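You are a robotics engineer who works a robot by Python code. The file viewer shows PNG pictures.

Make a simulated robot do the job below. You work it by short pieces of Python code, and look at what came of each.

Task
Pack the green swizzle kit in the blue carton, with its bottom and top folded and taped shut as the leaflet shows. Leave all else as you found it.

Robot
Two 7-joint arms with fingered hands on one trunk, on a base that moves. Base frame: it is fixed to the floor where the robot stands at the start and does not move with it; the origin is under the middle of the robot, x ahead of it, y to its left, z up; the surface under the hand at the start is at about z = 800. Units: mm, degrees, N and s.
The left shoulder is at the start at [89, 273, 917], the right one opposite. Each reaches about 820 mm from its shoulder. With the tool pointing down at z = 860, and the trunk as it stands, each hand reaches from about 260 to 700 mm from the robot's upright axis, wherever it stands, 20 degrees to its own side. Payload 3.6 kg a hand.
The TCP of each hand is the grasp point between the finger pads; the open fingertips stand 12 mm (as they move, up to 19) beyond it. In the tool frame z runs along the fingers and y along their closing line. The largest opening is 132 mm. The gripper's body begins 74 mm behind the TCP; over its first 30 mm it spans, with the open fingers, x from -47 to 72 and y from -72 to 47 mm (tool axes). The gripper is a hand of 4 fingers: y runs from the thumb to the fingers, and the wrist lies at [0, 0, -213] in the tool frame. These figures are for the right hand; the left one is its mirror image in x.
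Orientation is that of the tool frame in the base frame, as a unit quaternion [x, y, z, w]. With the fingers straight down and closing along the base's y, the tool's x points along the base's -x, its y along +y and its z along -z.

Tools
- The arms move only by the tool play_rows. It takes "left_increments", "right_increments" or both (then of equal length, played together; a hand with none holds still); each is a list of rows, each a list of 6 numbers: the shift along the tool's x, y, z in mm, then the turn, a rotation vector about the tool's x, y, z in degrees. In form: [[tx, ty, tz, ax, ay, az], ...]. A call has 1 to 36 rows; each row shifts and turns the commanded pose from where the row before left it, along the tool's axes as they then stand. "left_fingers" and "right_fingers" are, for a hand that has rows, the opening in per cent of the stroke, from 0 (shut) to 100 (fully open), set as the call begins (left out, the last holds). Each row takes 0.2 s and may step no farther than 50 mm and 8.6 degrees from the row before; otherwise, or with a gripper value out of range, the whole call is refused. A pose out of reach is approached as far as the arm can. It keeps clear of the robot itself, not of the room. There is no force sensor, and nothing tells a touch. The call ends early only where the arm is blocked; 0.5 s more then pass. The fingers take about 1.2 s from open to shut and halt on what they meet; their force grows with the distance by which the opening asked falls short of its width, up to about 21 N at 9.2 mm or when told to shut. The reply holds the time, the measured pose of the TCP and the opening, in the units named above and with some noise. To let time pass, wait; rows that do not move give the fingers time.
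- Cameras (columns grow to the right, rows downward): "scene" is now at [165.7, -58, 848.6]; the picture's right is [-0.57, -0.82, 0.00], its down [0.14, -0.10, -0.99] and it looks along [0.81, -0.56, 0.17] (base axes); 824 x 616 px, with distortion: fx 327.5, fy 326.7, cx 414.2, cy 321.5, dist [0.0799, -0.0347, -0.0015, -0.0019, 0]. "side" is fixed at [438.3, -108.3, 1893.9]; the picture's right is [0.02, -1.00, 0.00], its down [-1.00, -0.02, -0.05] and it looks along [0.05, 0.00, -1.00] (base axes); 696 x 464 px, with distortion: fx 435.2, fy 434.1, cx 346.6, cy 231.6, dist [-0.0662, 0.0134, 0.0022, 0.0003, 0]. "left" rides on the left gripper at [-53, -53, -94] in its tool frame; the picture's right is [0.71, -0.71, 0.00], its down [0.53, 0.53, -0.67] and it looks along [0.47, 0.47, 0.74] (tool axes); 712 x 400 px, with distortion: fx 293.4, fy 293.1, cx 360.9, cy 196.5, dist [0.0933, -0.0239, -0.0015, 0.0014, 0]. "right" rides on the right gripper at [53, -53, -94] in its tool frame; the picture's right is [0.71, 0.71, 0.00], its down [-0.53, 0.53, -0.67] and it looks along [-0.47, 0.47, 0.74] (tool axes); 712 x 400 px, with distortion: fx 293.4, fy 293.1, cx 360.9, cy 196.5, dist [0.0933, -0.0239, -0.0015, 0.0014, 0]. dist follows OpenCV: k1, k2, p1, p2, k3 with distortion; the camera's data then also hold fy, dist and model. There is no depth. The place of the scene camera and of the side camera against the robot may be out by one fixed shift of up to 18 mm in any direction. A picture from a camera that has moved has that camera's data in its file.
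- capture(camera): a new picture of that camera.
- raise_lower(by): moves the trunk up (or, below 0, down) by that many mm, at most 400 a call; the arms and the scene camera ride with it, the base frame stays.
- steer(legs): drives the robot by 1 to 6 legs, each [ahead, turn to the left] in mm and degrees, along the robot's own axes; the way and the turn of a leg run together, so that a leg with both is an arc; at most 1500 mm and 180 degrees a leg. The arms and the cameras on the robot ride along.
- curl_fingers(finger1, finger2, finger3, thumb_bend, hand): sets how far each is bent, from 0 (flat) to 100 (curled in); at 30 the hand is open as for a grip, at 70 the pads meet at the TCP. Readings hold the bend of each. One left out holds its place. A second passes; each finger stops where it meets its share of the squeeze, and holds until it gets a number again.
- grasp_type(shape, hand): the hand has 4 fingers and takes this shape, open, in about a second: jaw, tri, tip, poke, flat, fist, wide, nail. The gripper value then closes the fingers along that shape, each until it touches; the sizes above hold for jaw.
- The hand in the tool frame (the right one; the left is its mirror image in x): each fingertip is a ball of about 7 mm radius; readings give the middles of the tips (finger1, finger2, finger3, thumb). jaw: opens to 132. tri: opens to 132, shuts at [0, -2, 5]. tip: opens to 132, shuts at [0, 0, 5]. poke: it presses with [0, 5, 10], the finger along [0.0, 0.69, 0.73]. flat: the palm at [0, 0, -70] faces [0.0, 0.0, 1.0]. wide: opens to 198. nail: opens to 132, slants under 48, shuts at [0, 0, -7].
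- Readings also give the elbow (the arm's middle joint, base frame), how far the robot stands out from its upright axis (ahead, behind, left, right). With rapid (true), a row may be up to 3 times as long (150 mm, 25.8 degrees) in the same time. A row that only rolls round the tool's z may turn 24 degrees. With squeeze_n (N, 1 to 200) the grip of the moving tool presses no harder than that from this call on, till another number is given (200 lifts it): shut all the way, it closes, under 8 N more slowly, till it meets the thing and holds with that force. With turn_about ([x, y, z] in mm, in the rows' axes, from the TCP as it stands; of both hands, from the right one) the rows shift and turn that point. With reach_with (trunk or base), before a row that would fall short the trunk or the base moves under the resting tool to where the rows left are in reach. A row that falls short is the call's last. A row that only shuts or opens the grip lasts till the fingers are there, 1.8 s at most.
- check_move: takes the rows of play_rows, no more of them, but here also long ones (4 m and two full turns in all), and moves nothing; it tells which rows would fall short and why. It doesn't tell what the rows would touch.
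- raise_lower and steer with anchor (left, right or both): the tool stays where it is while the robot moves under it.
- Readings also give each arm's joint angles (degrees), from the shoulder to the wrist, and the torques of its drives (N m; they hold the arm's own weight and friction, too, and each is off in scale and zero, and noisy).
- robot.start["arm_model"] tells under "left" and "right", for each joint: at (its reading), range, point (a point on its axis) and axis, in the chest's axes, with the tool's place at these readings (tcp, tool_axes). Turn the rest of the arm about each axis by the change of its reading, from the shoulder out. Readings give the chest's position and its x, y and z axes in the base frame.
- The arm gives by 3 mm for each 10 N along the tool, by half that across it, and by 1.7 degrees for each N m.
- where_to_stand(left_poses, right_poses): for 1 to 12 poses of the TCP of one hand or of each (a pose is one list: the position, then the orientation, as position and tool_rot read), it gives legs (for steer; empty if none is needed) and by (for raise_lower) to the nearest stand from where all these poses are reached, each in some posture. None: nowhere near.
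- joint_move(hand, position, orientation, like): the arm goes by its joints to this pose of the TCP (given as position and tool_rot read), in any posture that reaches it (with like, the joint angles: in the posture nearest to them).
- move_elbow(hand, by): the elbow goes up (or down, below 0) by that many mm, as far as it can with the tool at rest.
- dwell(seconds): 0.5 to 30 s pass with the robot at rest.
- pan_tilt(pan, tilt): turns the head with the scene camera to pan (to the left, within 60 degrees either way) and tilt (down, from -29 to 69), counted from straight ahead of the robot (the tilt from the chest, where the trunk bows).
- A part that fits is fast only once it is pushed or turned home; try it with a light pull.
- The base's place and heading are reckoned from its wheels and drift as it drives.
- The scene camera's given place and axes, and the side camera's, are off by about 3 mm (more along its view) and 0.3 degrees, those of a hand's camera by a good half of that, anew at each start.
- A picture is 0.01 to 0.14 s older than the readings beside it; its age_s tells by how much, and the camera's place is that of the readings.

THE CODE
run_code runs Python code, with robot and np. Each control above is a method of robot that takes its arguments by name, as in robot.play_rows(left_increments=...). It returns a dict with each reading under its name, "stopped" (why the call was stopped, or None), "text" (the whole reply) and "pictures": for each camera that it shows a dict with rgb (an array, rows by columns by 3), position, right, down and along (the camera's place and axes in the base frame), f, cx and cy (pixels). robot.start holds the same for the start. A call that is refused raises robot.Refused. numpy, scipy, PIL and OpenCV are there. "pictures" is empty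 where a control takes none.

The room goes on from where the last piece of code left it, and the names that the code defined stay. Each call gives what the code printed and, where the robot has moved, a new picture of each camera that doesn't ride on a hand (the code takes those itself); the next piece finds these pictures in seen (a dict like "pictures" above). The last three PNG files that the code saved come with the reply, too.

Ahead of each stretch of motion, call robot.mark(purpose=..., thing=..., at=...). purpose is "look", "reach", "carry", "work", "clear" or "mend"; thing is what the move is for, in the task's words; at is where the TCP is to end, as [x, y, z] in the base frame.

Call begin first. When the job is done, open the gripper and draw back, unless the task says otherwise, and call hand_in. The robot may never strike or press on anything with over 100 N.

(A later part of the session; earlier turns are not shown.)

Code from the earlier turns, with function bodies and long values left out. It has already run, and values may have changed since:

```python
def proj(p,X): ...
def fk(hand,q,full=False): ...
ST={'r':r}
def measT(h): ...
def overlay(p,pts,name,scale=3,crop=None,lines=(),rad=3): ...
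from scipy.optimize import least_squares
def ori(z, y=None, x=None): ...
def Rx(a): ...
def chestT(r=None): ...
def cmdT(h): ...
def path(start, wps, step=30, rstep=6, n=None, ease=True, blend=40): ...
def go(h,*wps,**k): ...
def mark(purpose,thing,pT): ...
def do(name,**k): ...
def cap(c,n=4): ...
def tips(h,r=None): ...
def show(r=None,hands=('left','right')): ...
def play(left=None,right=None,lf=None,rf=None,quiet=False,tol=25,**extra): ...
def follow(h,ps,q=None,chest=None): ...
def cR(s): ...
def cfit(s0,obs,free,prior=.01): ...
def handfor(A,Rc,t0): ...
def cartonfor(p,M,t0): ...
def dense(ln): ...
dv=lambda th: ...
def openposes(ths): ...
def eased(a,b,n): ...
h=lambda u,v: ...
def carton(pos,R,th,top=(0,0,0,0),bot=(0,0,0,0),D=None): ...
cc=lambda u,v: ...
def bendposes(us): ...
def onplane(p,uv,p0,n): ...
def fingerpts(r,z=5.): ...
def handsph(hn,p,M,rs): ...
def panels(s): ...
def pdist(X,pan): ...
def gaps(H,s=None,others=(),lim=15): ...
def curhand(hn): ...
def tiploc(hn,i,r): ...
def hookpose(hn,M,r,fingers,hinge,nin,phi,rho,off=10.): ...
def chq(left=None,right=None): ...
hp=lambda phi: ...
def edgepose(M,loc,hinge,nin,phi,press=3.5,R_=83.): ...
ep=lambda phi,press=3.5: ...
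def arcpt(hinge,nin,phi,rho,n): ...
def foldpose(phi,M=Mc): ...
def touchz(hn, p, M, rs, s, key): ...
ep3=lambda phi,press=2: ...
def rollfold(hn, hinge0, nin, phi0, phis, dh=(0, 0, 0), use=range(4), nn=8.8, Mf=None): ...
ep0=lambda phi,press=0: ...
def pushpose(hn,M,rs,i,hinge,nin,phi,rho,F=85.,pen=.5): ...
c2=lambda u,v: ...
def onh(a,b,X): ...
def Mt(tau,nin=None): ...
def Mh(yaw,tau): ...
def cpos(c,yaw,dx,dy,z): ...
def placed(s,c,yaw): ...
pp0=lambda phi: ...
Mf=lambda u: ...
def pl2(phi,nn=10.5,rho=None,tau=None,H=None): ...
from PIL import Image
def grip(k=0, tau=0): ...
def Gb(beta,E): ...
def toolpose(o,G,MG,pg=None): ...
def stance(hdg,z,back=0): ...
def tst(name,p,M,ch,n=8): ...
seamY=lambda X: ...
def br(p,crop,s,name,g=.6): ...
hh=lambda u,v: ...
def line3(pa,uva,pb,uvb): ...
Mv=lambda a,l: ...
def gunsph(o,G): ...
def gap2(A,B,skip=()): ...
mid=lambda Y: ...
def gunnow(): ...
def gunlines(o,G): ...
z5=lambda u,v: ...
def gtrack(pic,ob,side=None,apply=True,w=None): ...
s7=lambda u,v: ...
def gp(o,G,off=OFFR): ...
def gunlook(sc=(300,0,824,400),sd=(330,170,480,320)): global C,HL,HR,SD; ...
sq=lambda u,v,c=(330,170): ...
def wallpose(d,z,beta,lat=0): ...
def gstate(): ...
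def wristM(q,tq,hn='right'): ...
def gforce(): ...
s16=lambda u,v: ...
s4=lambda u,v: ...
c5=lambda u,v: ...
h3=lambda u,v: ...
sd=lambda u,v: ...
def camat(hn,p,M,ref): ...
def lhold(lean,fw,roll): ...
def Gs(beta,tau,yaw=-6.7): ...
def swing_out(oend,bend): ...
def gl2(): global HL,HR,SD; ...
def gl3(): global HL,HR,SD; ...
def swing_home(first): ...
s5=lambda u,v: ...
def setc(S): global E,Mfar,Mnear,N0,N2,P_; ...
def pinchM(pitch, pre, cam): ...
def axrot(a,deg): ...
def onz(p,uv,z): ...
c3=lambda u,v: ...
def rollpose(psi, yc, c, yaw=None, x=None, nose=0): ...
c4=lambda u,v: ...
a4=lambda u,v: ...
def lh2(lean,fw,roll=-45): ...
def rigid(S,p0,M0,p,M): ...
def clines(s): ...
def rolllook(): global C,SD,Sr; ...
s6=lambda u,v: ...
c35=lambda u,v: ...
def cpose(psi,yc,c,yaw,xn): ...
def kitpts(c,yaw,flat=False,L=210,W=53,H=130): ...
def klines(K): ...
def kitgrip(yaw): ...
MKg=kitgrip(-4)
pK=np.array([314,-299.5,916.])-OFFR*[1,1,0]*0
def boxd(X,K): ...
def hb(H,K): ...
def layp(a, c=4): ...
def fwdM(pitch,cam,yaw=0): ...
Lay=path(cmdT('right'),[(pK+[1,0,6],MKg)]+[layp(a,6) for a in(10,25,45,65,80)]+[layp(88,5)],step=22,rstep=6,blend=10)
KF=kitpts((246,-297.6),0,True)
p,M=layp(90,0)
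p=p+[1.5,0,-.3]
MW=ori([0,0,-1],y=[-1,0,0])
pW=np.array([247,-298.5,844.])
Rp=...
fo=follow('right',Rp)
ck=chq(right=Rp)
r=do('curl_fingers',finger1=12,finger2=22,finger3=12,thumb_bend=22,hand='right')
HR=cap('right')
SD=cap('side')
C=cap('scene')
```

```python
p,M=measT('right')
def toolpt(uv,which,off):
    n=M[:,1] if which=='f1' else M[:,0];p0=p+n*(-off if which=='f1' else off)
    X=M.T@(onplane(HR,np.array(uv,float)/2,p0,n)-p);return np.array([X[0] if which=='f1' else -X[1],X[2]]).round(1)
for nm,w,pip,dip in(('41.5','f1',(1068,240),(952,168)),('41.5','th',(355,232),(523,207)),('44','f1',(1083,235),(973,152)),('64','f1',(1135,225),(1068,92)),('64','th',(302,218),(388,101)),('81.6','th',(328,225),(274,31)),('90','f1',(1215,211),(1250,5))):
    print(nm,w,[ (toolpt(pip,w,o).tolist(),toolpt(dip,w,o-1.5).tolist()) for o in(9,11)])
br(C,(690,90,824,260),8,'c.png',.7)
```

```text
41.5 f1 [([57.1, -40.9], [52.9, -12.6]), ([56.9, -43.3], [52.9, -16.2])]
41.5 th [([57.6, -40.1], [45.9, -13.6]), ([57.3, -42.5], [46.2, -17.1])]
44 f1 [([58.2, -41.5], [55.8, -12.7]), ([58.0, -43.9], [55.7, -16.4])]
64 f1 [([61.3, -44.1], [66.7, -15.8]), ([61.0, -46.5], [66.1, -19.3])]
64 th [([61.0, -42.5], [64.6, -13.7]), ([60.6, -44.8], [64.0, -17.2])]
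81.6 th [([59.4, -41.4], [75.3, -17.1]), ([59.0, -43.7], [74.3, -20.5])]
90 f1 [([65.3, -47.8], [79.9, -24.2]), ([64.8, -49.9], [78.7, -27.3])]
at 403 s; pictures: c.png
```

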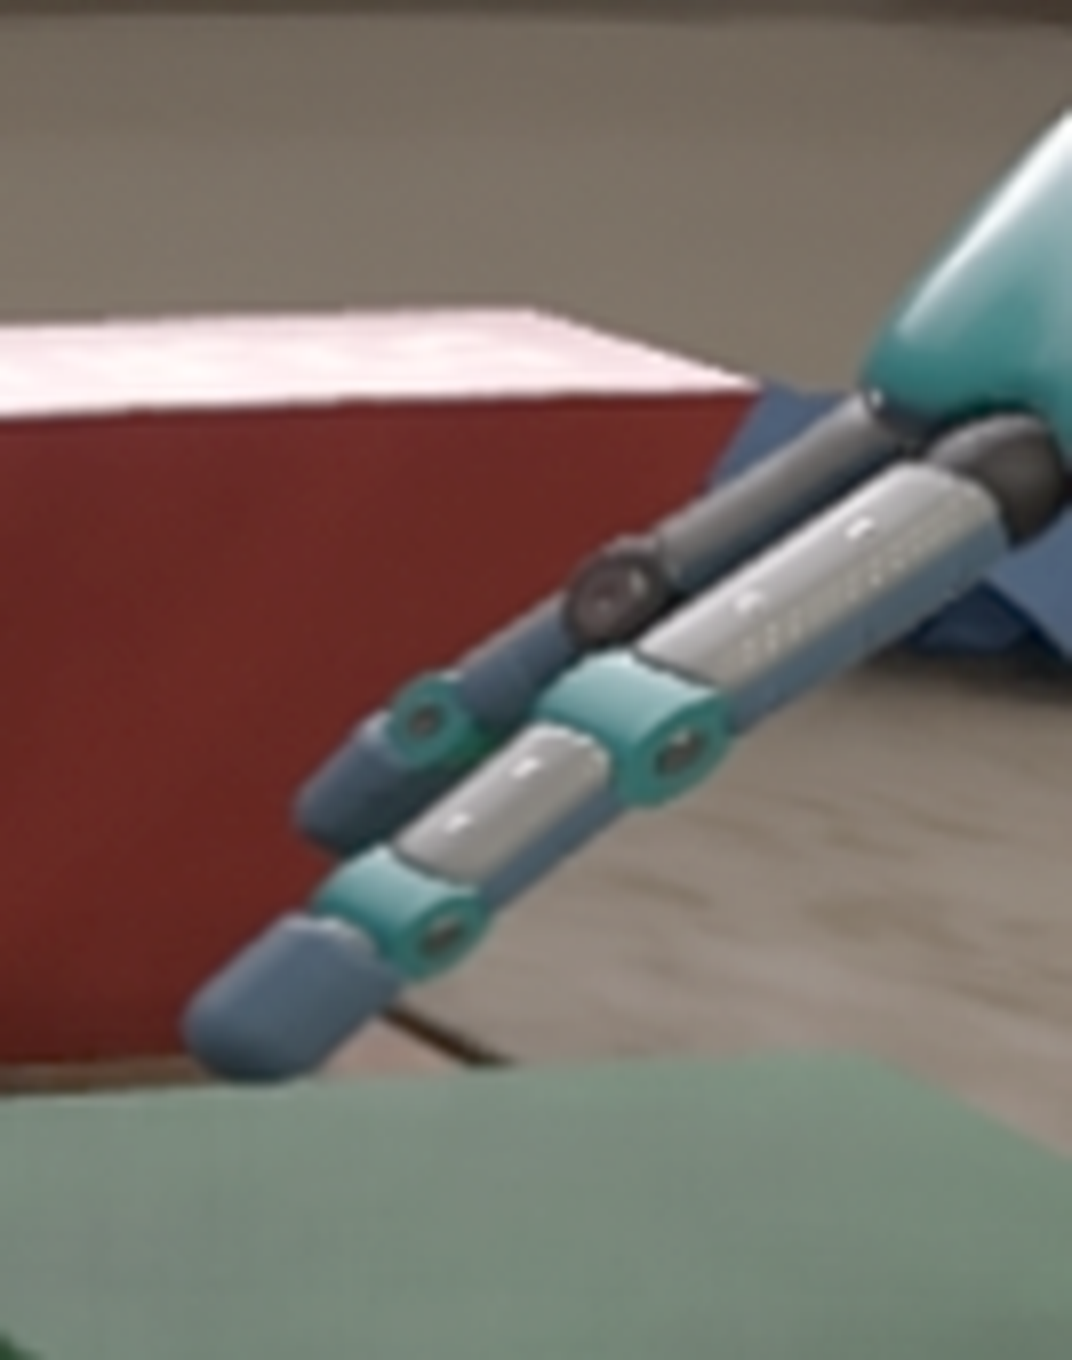

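```python
r=do('curl_fingers',finger1=0,finger3=0,hand='right');t=np.array(r['right_fingertips']);print(t,r['right_bend'])
zt=max(t[0,2],t[2,2])+7.3;pW=np.array([247.2,-298.6,853+zt+.7]);print(pW)
mark('reach','green swizzle kit',pW)
play(right=go('right',(pW,MW),n=5))
HR=cap('right');C=cap('scene');SD=cap('side')
br(C,(640,130,824,340),5,'c.png',.7);overlay(SD,tips('right'),'b.png',7,(390,300,560,450),lines=klines(KF))
```

```text
[[ 97.9  -0.1 -11.1]
 [ -0.2  79.8   1.1]
 [-97.3  -0.3 -11. ]
 [  0.2 -81.6   1.5]] [2.0, 22.0, 4.0, 24.0]
[ 247.2 -298.6  850. ]
t 405.2 stopped None []
right T [ 247.6 -299.3  851.1] x [0.0, -1.0, 0.0] y [-1.0, -0.0, -0.0] z [0.0, -0.0, -1.0] w 112.8 fingers [2.0, 22.0, 4.0, 25.0]
   err [ 0.4 -0.7  1.1] [-0.2 -0.   0.1] q [39.9, 72.3, -52.8, 82.4, 81.1, -73.9, -159.3] elb [ -22.8 -369.4 1149.7] leaf 466 tq [9.64, 10.92, 5.41, 0.88, -0.08, 0.14, 0.0]
chest [-231.7  171.5 1208.8] heading 3.9
at 405 s; pictures: scene, side, c.png, b.png
```

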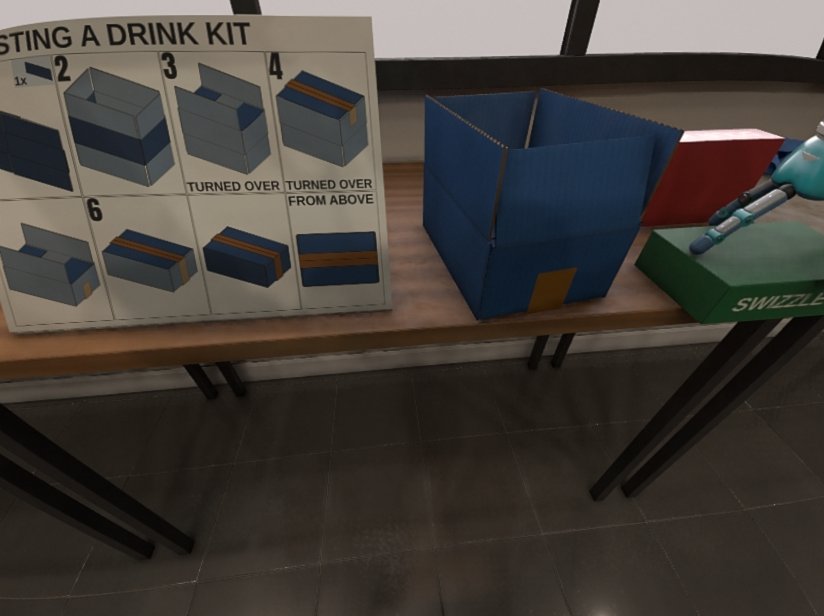

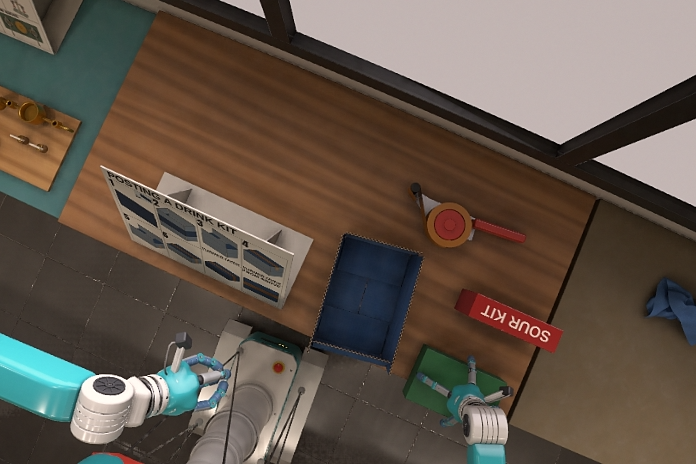

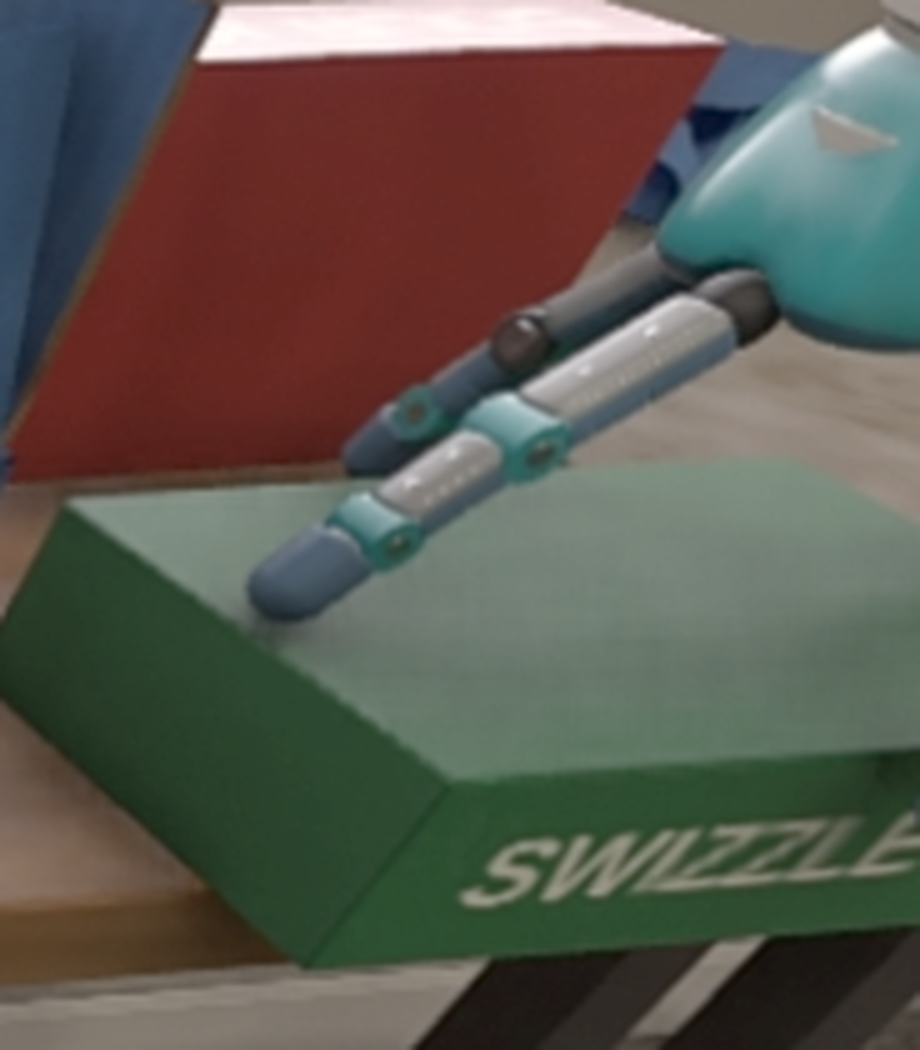

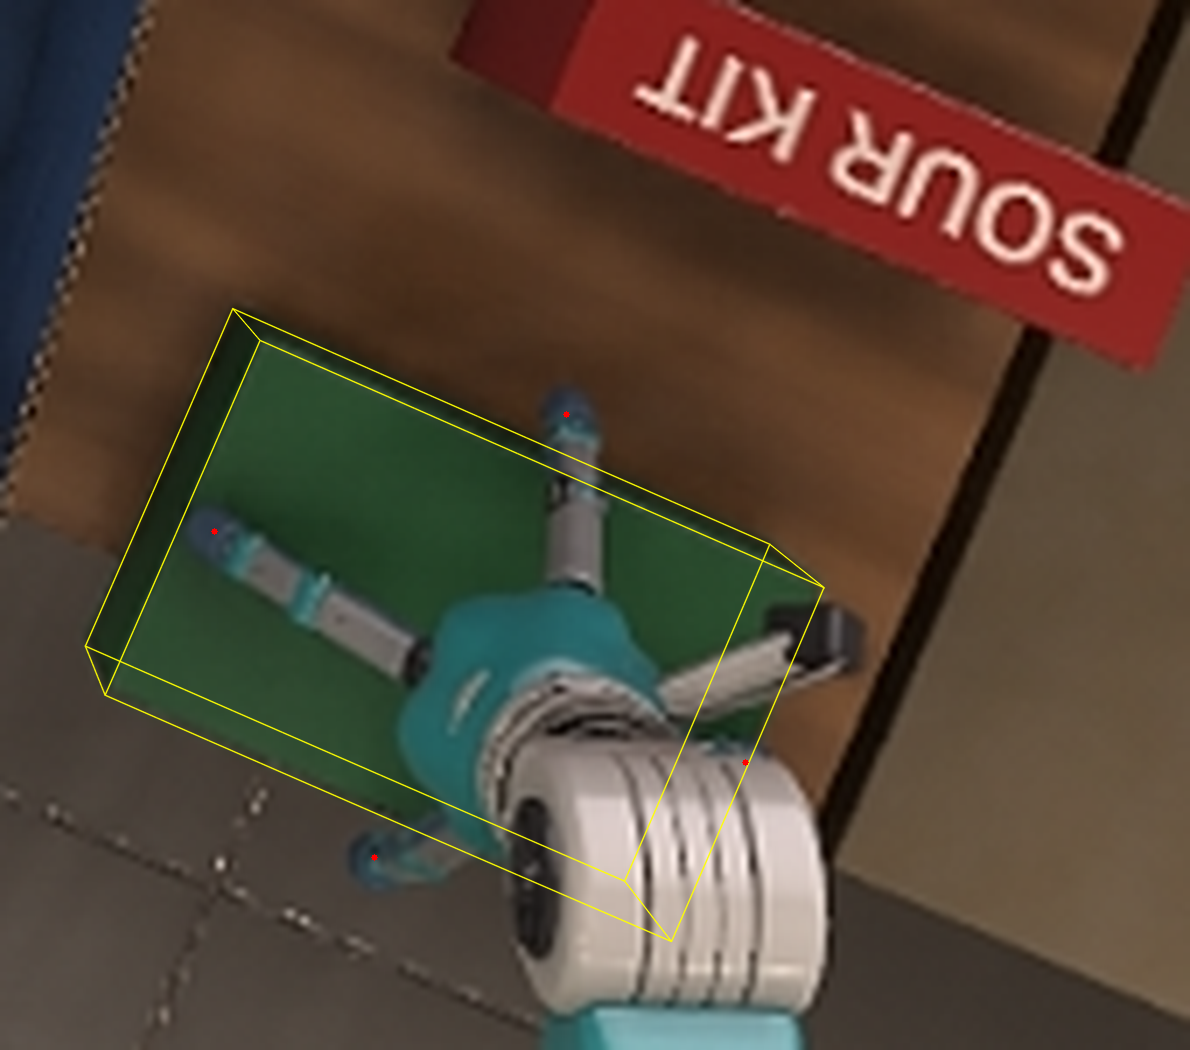

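```python
r=do('grasp_type',shape='wide',hand='right');t=np.array(r['right_fingertips']);print(t)
zt=max(t[0,2],t[2,2])+7.3;pW=np.array([247.0,-298.2,853+zt-.5]);print(pW)
mark('reach','green swizzle kit',pW)
play(right=go('right',(pW,MW),n=2,ease=False))
r=do('curl_fingers',finger2=55,thumb_bend=55,hand='right');print(r['right_fingertips'],r['right_bend']);show(hands=['right'])
HR=cap('right');C=cap('scene');SD=cap('side')
br(C,(640,130,824,340),5,'c.png',.7);overlay(SD,tips('right'),'b.png',7,(390,300,560,450),lines=klines(KF));br(HR,(0,0,712,400),2,'a.png',.7)
```

```text
[[ 101.2    0.   -15.6]
 [   0.8  105.1  -16.6]
 [-101.2    0.   -15.2]
 [   0.6 -104.3  -17.3]]
[ 247.  -298.2  844.6]
t 406.8 stopped None []
right T [ 246.5 -299.5  846. ] x [0.0, -1.0, 0.0] y [-1.0, -0.0, -0.0] z [0.0, -0.0, -1.0] w 196.1 wide [0.0, 0.0, 0.0, 2.0]
   err [-0.5 -1.3  1.4] [-0.2 -0.   0. ] q [39.6, 71.9, -52.9, 82.0, 80.8, -73.4, -159.4] elb [ -23.1 -367.2 1146.7] leaf 466 tq [9.26, 10.13, 5.42, 0.79, -0.04, 0.1, -0.07]
chest [-231.7  171.7 1208.9] heading 3.9
[[101.2, 0.0, -15.6], [0.1, 80.7, 2.0], [-101.2, 0.0, -15.2], [-0.3, -68.1, 7.9]] [0.0, 21.0, 0.0, 30.0]
t 408.0 stopped None []
right T [ 248.8 -298.7  848.5] x [-0.0, -1.0, 0.0] y [-1.0, 0.0, -0.0] z [0.0, -0.0, -1.0] w 110.6 fingers [0.0, 21.0, 0.0, 30.0]
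   err [ 1.8 -0.5  3.9] [-0.  -0.3 -0.1] q [39.8, 72.0, -52.8, 82.1, 80.8, -73.4, -159.3] elb [ -22.2 -368.9 1148. ] leaf 465 tq [6.33, 9.26, 3.7, 1.16, 0.12, -0.28, -0.01]
chest [-231.8  172.  1208.9] heading 3.9
at 408 s; pictures: scene, side, c.png, b.png, a.png
```

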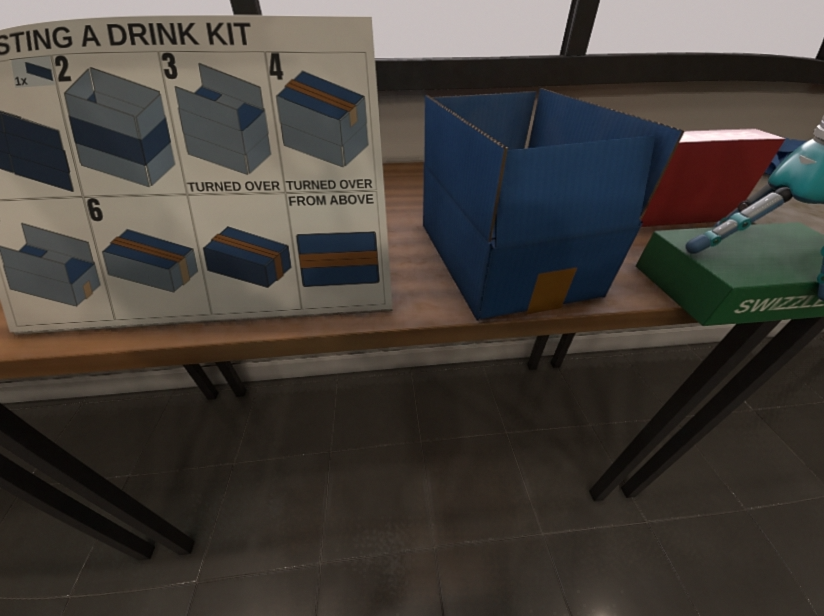

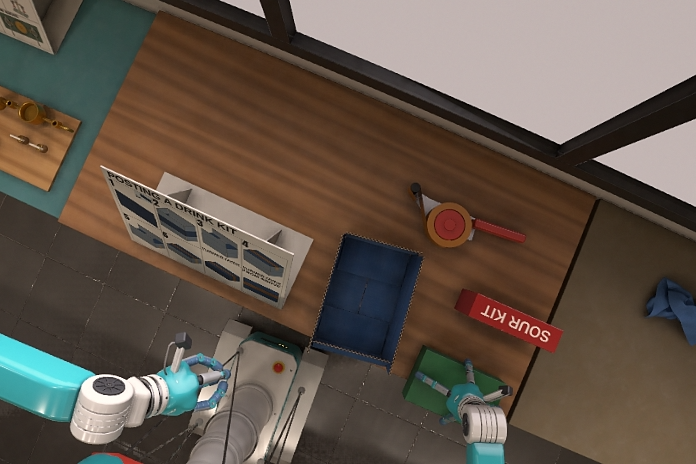

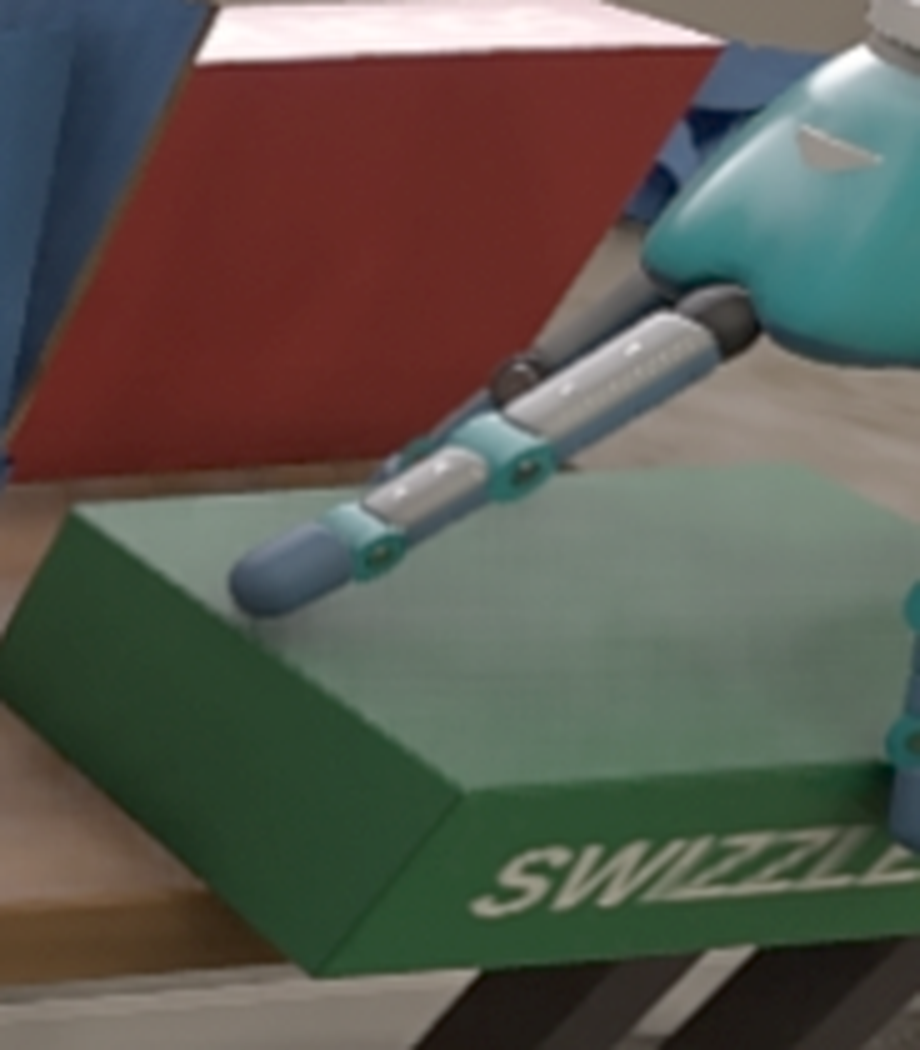

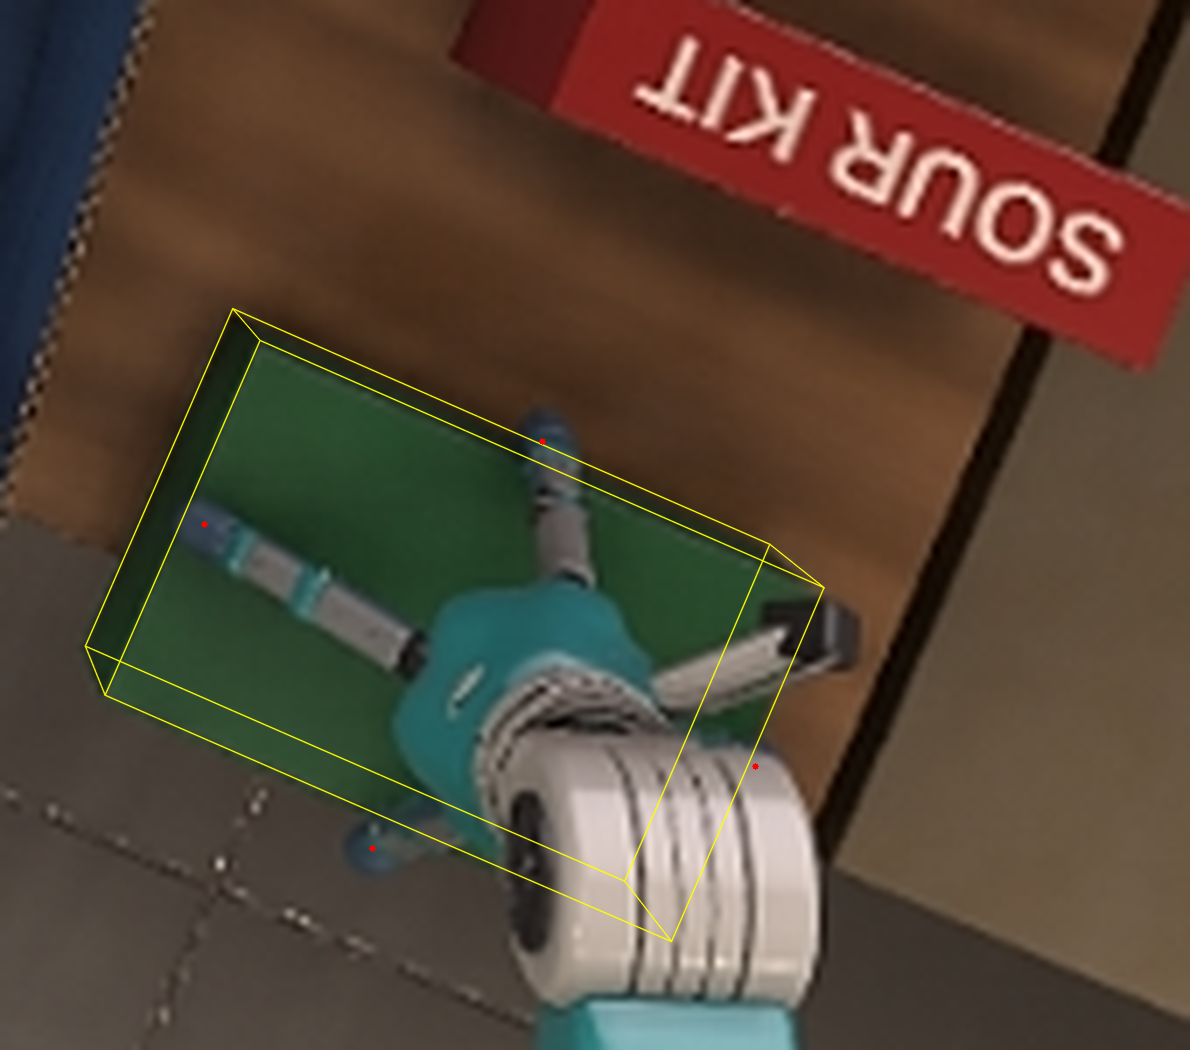

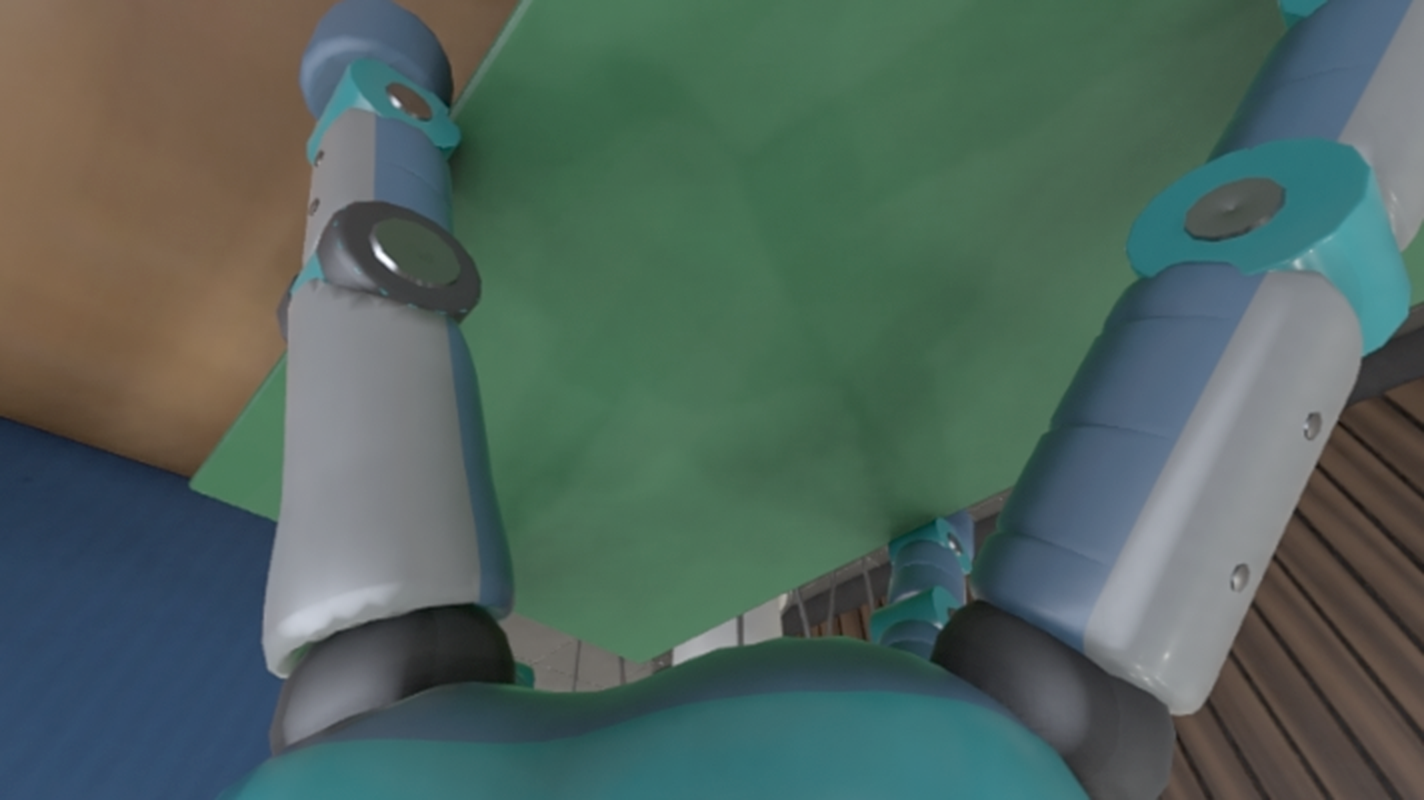

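```python
r=robot.capture(camera='right');print(r['text'][:900])
ST['r'].update({k:v for k,v in r.items() if k.startswith('right_') or k.startswith('left_')})
p,M=measT('right');HR=cap('right')
print('thumb',toolpt((415,255),'th',10),toolpt((408,100),'th',8.5))
br(HR,(120,0,300,200),6,'a.png',.7);br(HR,(420,220,520,340),9,'b.png',.7)
```

```text
taken
thumb [ 53.2 -41. ] [ 63.5 -14.5]
at 408 s; pictures: a.png, b.png
```

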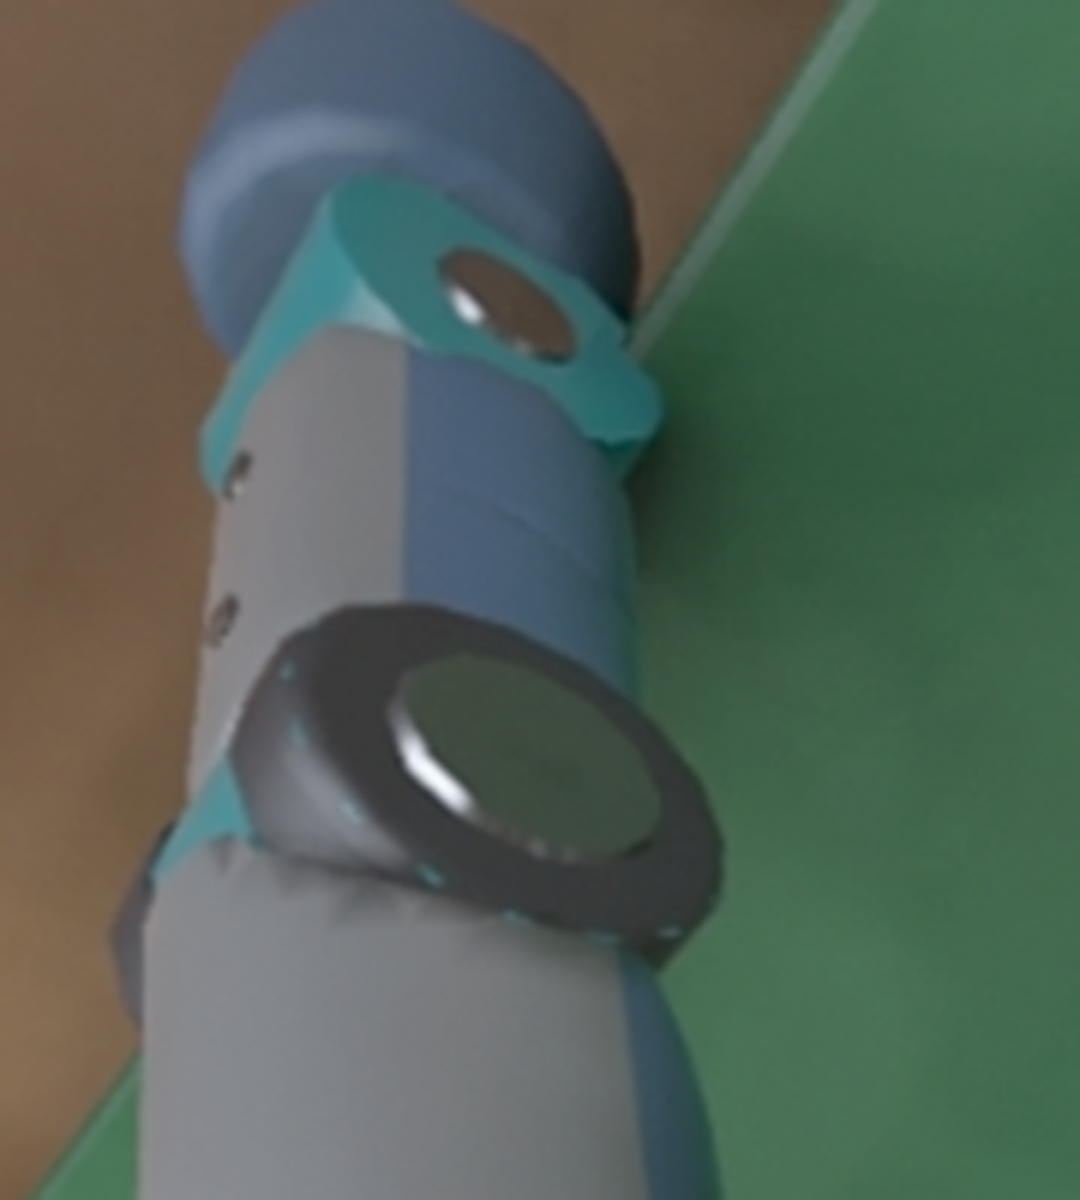

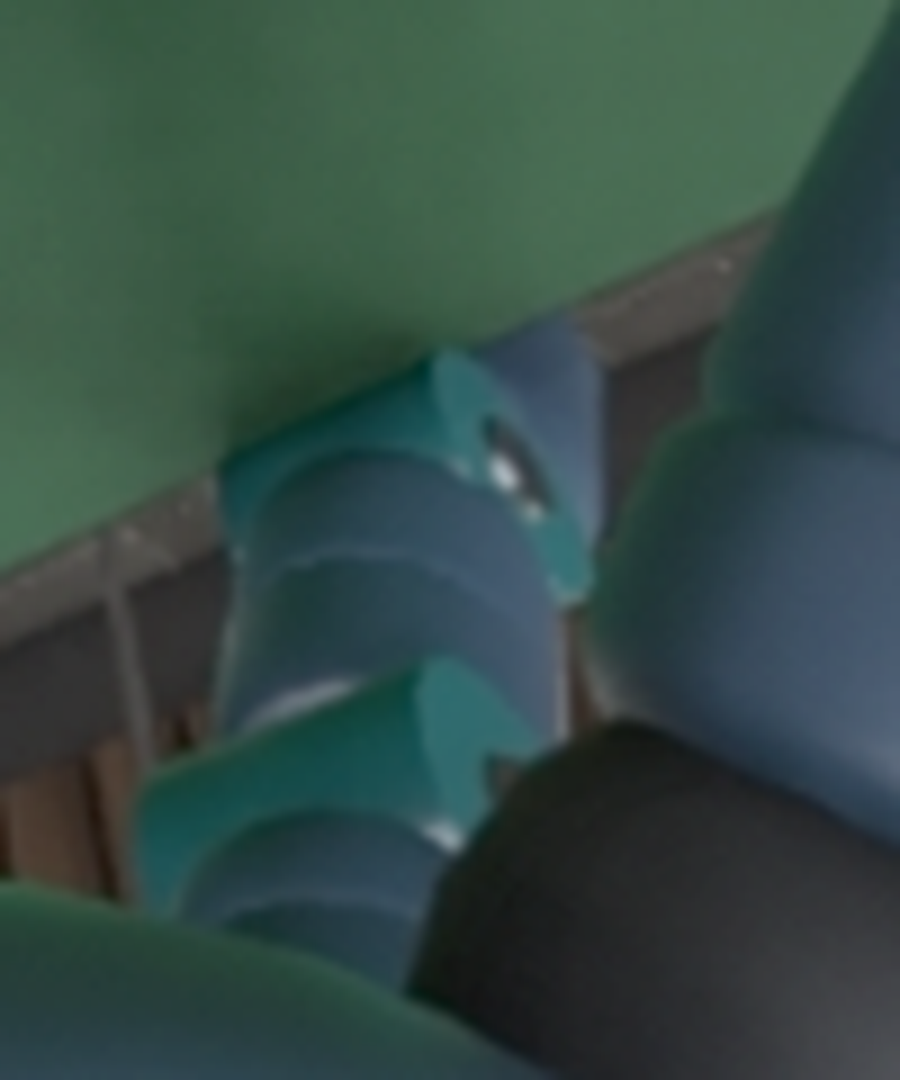

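```python
HR0=HR;p0,M0_=measT('right')
p,M=cmdT('right')
Rp=path((p,M),[(p+[2,0,14],M),(p+[38,5,28],M)],n=5,blend=6)
mark('carry','green swizzle kit',Rp[-1][0])
r=play(right=Rp);print(r['right_fingertips'])
HR=cap('right');C=cap('scene')
br(C,(620,110,824,340),5,'c.png',.7)
Image.fromarray(np.concatenate([HR0['rgb'],HR['rgb']],0)).resize((1424,1600)).save('a.png')
```

```text
t 409.4 stopped None []
right T [ 285.5 -293.9  872.6] x [-0.0, -1.0, 0.0] y [-1.0, 0.0, 0.0] z [-0.0, -0.0, -1.0] w 104.1 fingers [0.0, 34.0, 0.0, 30.0]
   err [ 0.5 -0.7  0. ] [-0.1  0.1 -0. ] q [46.3, 67.7, -52.6, 73.9, 81.1, -78.7, -162.6] elb [   4.5 -350.2 1149.3] leaf 458 tq [11.57, 9.74, 5.3, 1.06, -0.13, 0.04, 0.02]
chest [-231.4  171.7 1208.8] heading 3.9
[[103.0, -0.5, -16.7], [-0.4, 63.7, 9.8], [-98.8, -0.1, -12.5], [-0.7, -51.9, 12.9]]
at 409 s; pictures: scene, side, c.png, a.png
```

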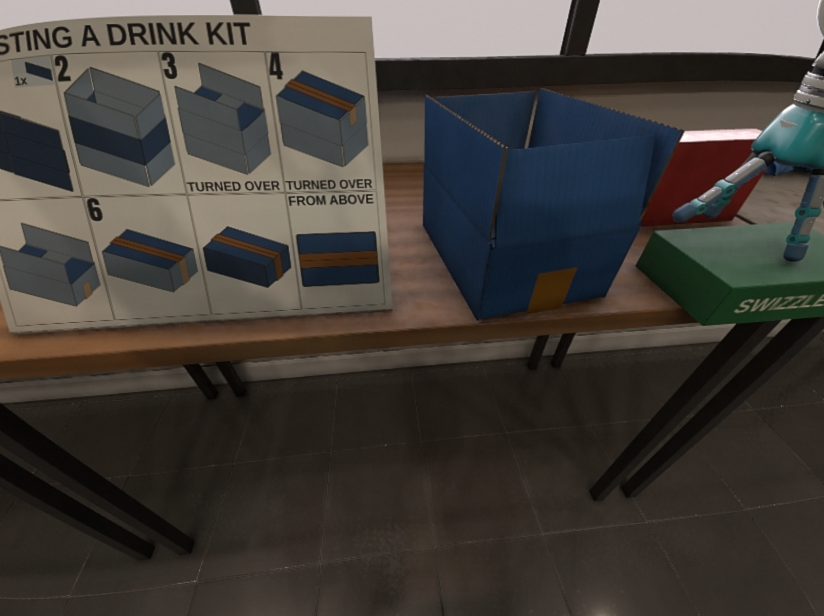

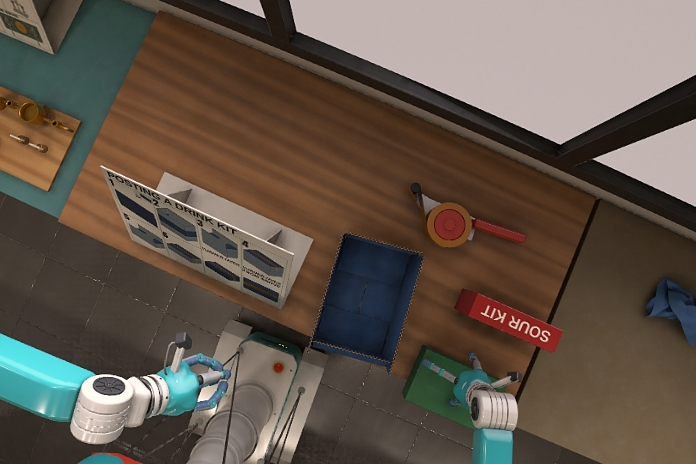

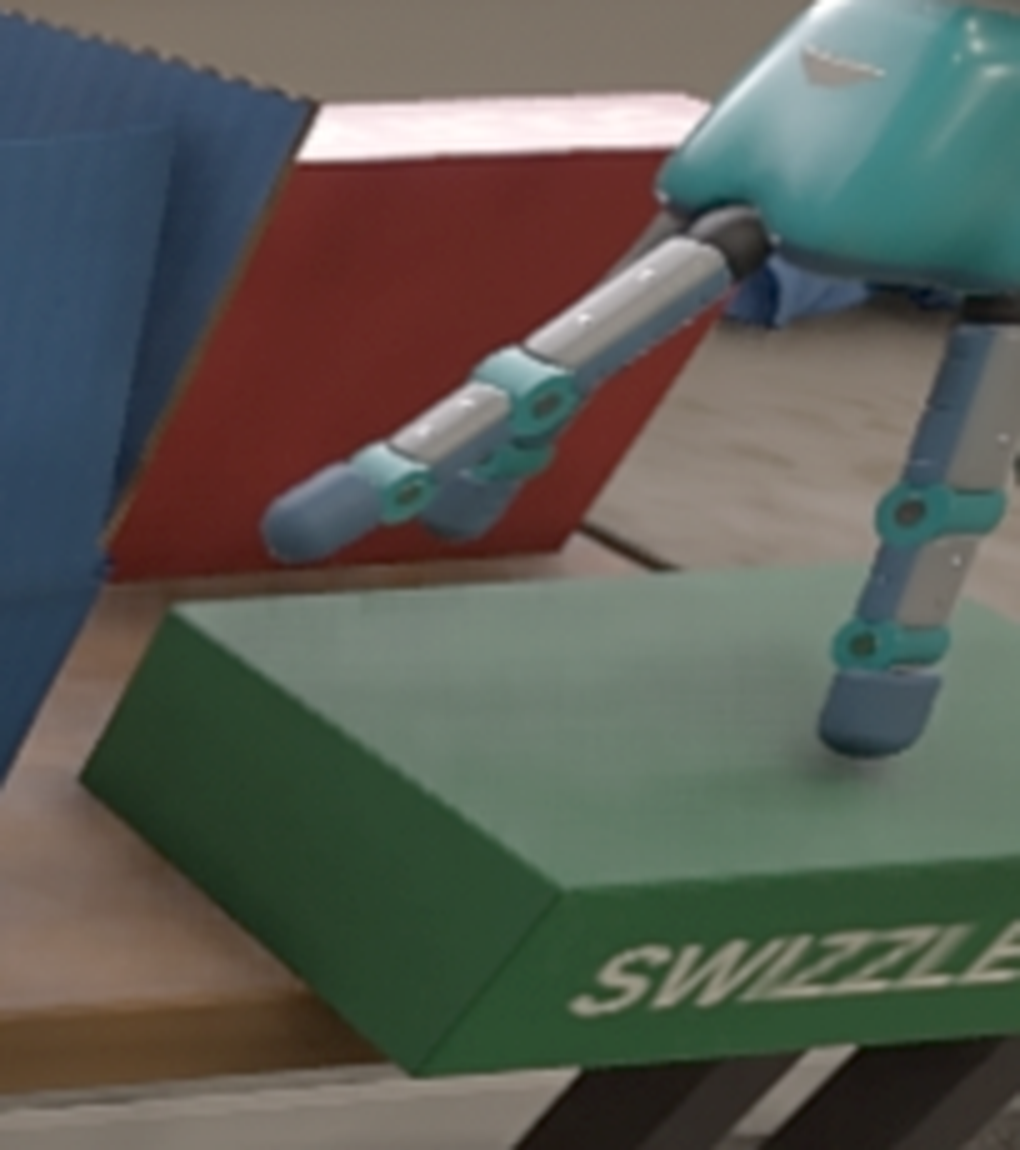

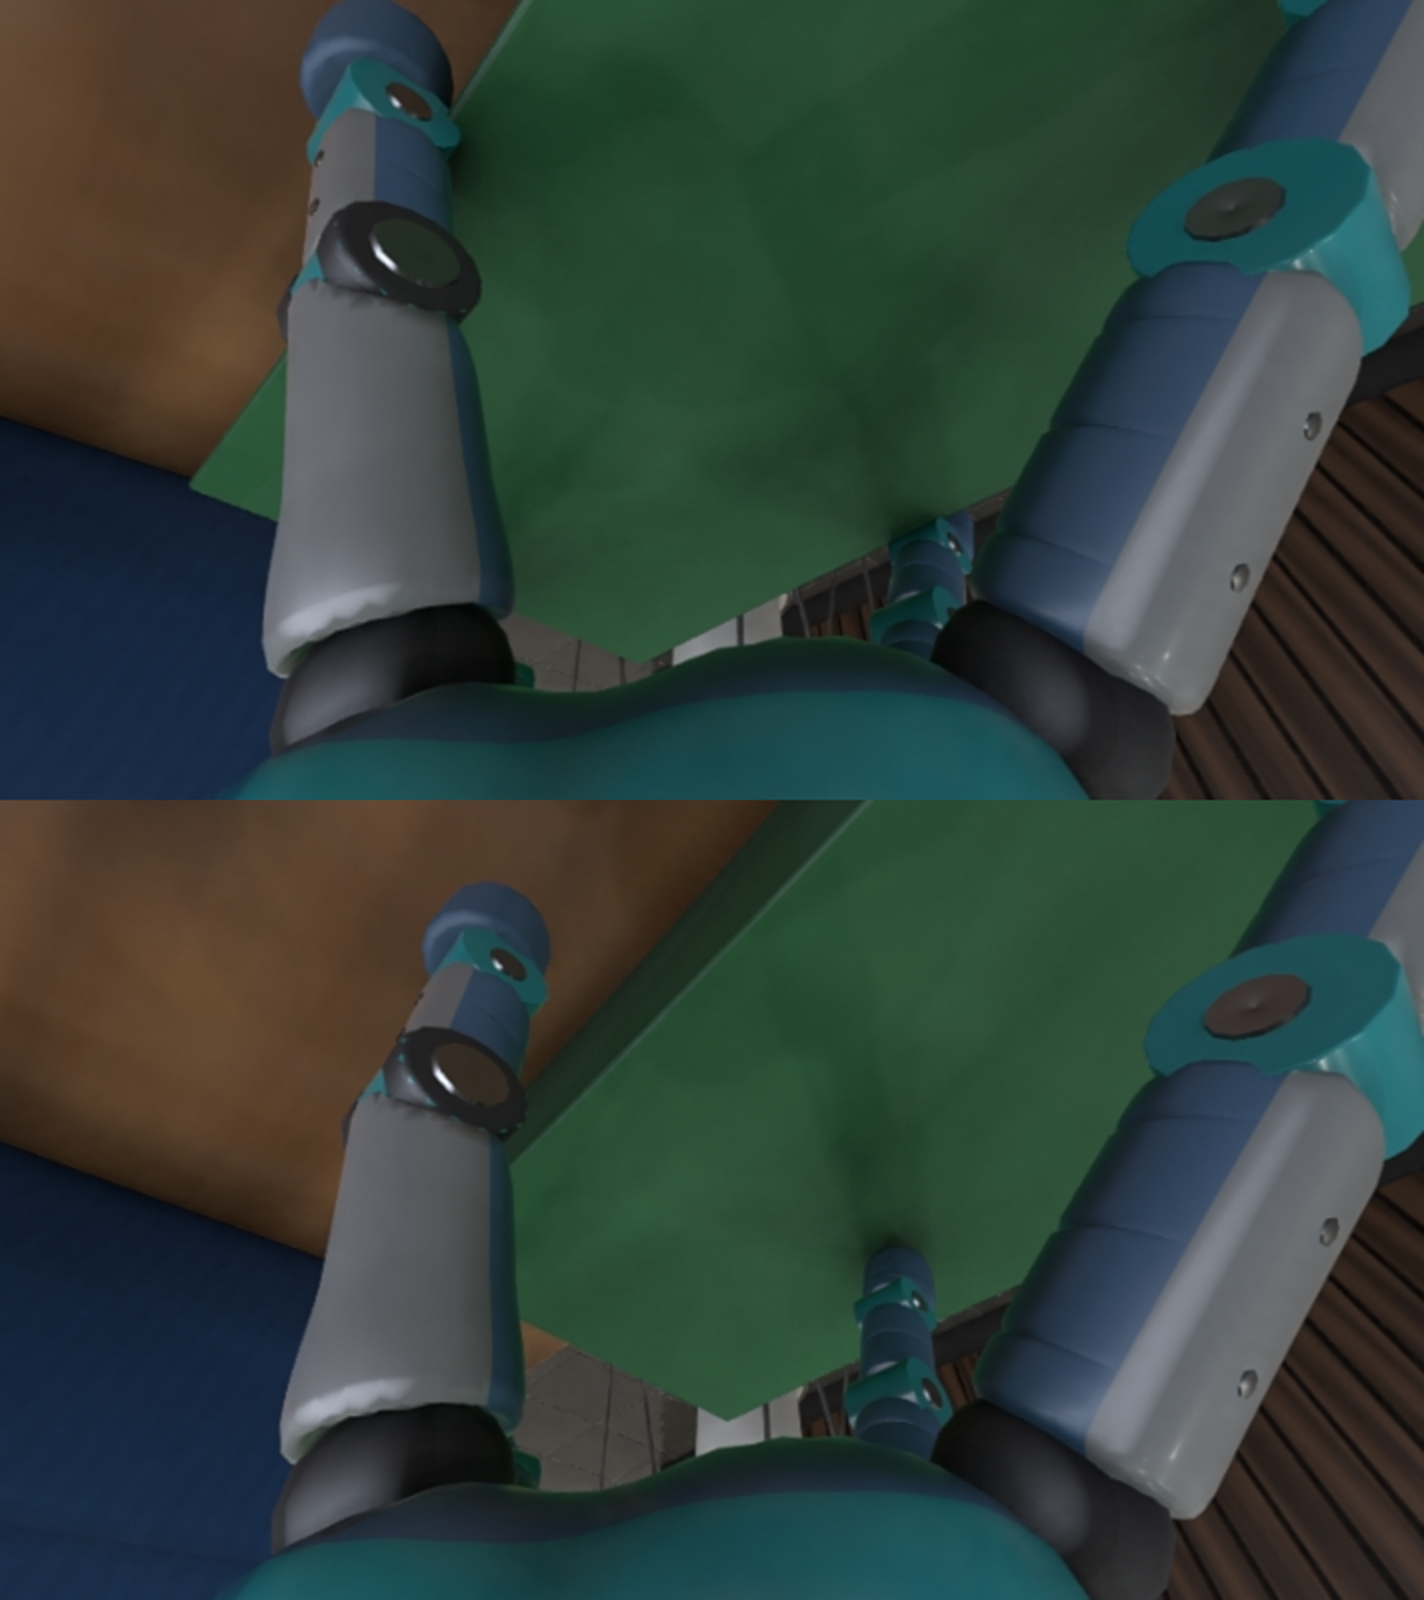

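```python
def jac(hn,q):
    c,Cm=chestT();t,R,pts,axs=fk(hn,q,True);A=axs@Cm.T;Pj=(pts-t)@Cm.T
    return np.c_[np.cross(A,-Pj/1000),A]
qa=[-16.1,57.8,-29.5,95.4,-95.8,-40.7,15.0];ta=np.array([3.21,11.07,6.5,4.89,-0.7,-1.82,-0.03]);tb=np.array([1.05,9.35,4.02,2.89,-0.25,-0.54,-0.08])
J=jac('right',qa);print(J.round(2))
w=np.array([.3,.3,.3,.5,1,1,1])
x=np.linalg.lstsq(J[:,[0,2,4]]*w[:,None],(ta-tb)*w,rcond=None)[0];print('Fx,Fz,My',x,(ta-tb)-J[:,[0,2,4]]@x)
SD=cap('side')
def kfit(obs,c0,yaw0,flat=True,dz=0):
    def res(x):
        K=kitpts(x[:2],x[2],flat);return np.concatenate([proj(p,K[k]+[0,0,dz])[0]-np.array(uv) for p,k,uv in obs])
    s=least_squares(res,[*c0,yaw0]);print('kit',s.x.round(1),s.fun.round(1));return s.x
kx=kfit([(HR,'NLt',np.array([728,620])/2),(C,'NLt',np.array([620+566/5,110+890/5])),(C,'FLt',np.array([620+172/5,110+607/5]))],(243,-298),0)
KF=kitpts(kx[:2],kx[2],True)
overlay(HR,[],'a.png',2,lines=klines(KF));overlay(SD,[],'b.png',7,(390,300,560,450),lines=klines(KF))
```

```text
[[ 0.4  0.1  0.4  0.1 -0.9  0.3]
 [ 0.1 -0.2  0.2 -1.   0.   0.3]
 [ 0.2 -0.3  0.4 -0.2 -0.8 -0.5]
 [ 0.1  0.4  0.2  0.7 -0.5  0.6]
 [-0.  -0.1 -0.1  0.7  0.3 -0.6]
 [-0.   0.1 -0.2  0.   0.9  0.5]
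 [-0.  -0.  -0.   1.  -0.  -0. ]]
Fx,Fz,My [-1.9  9.8  0.6] [ 0.1  0.1 -0.2  0.   0.  -0.   0.1]
kit [ 245.7 -300.9   -0.8] [ 0.1 -1.7 -0.8  1.7  0.1  1. ]
at 409 s; pictures: a.png, b.png
```

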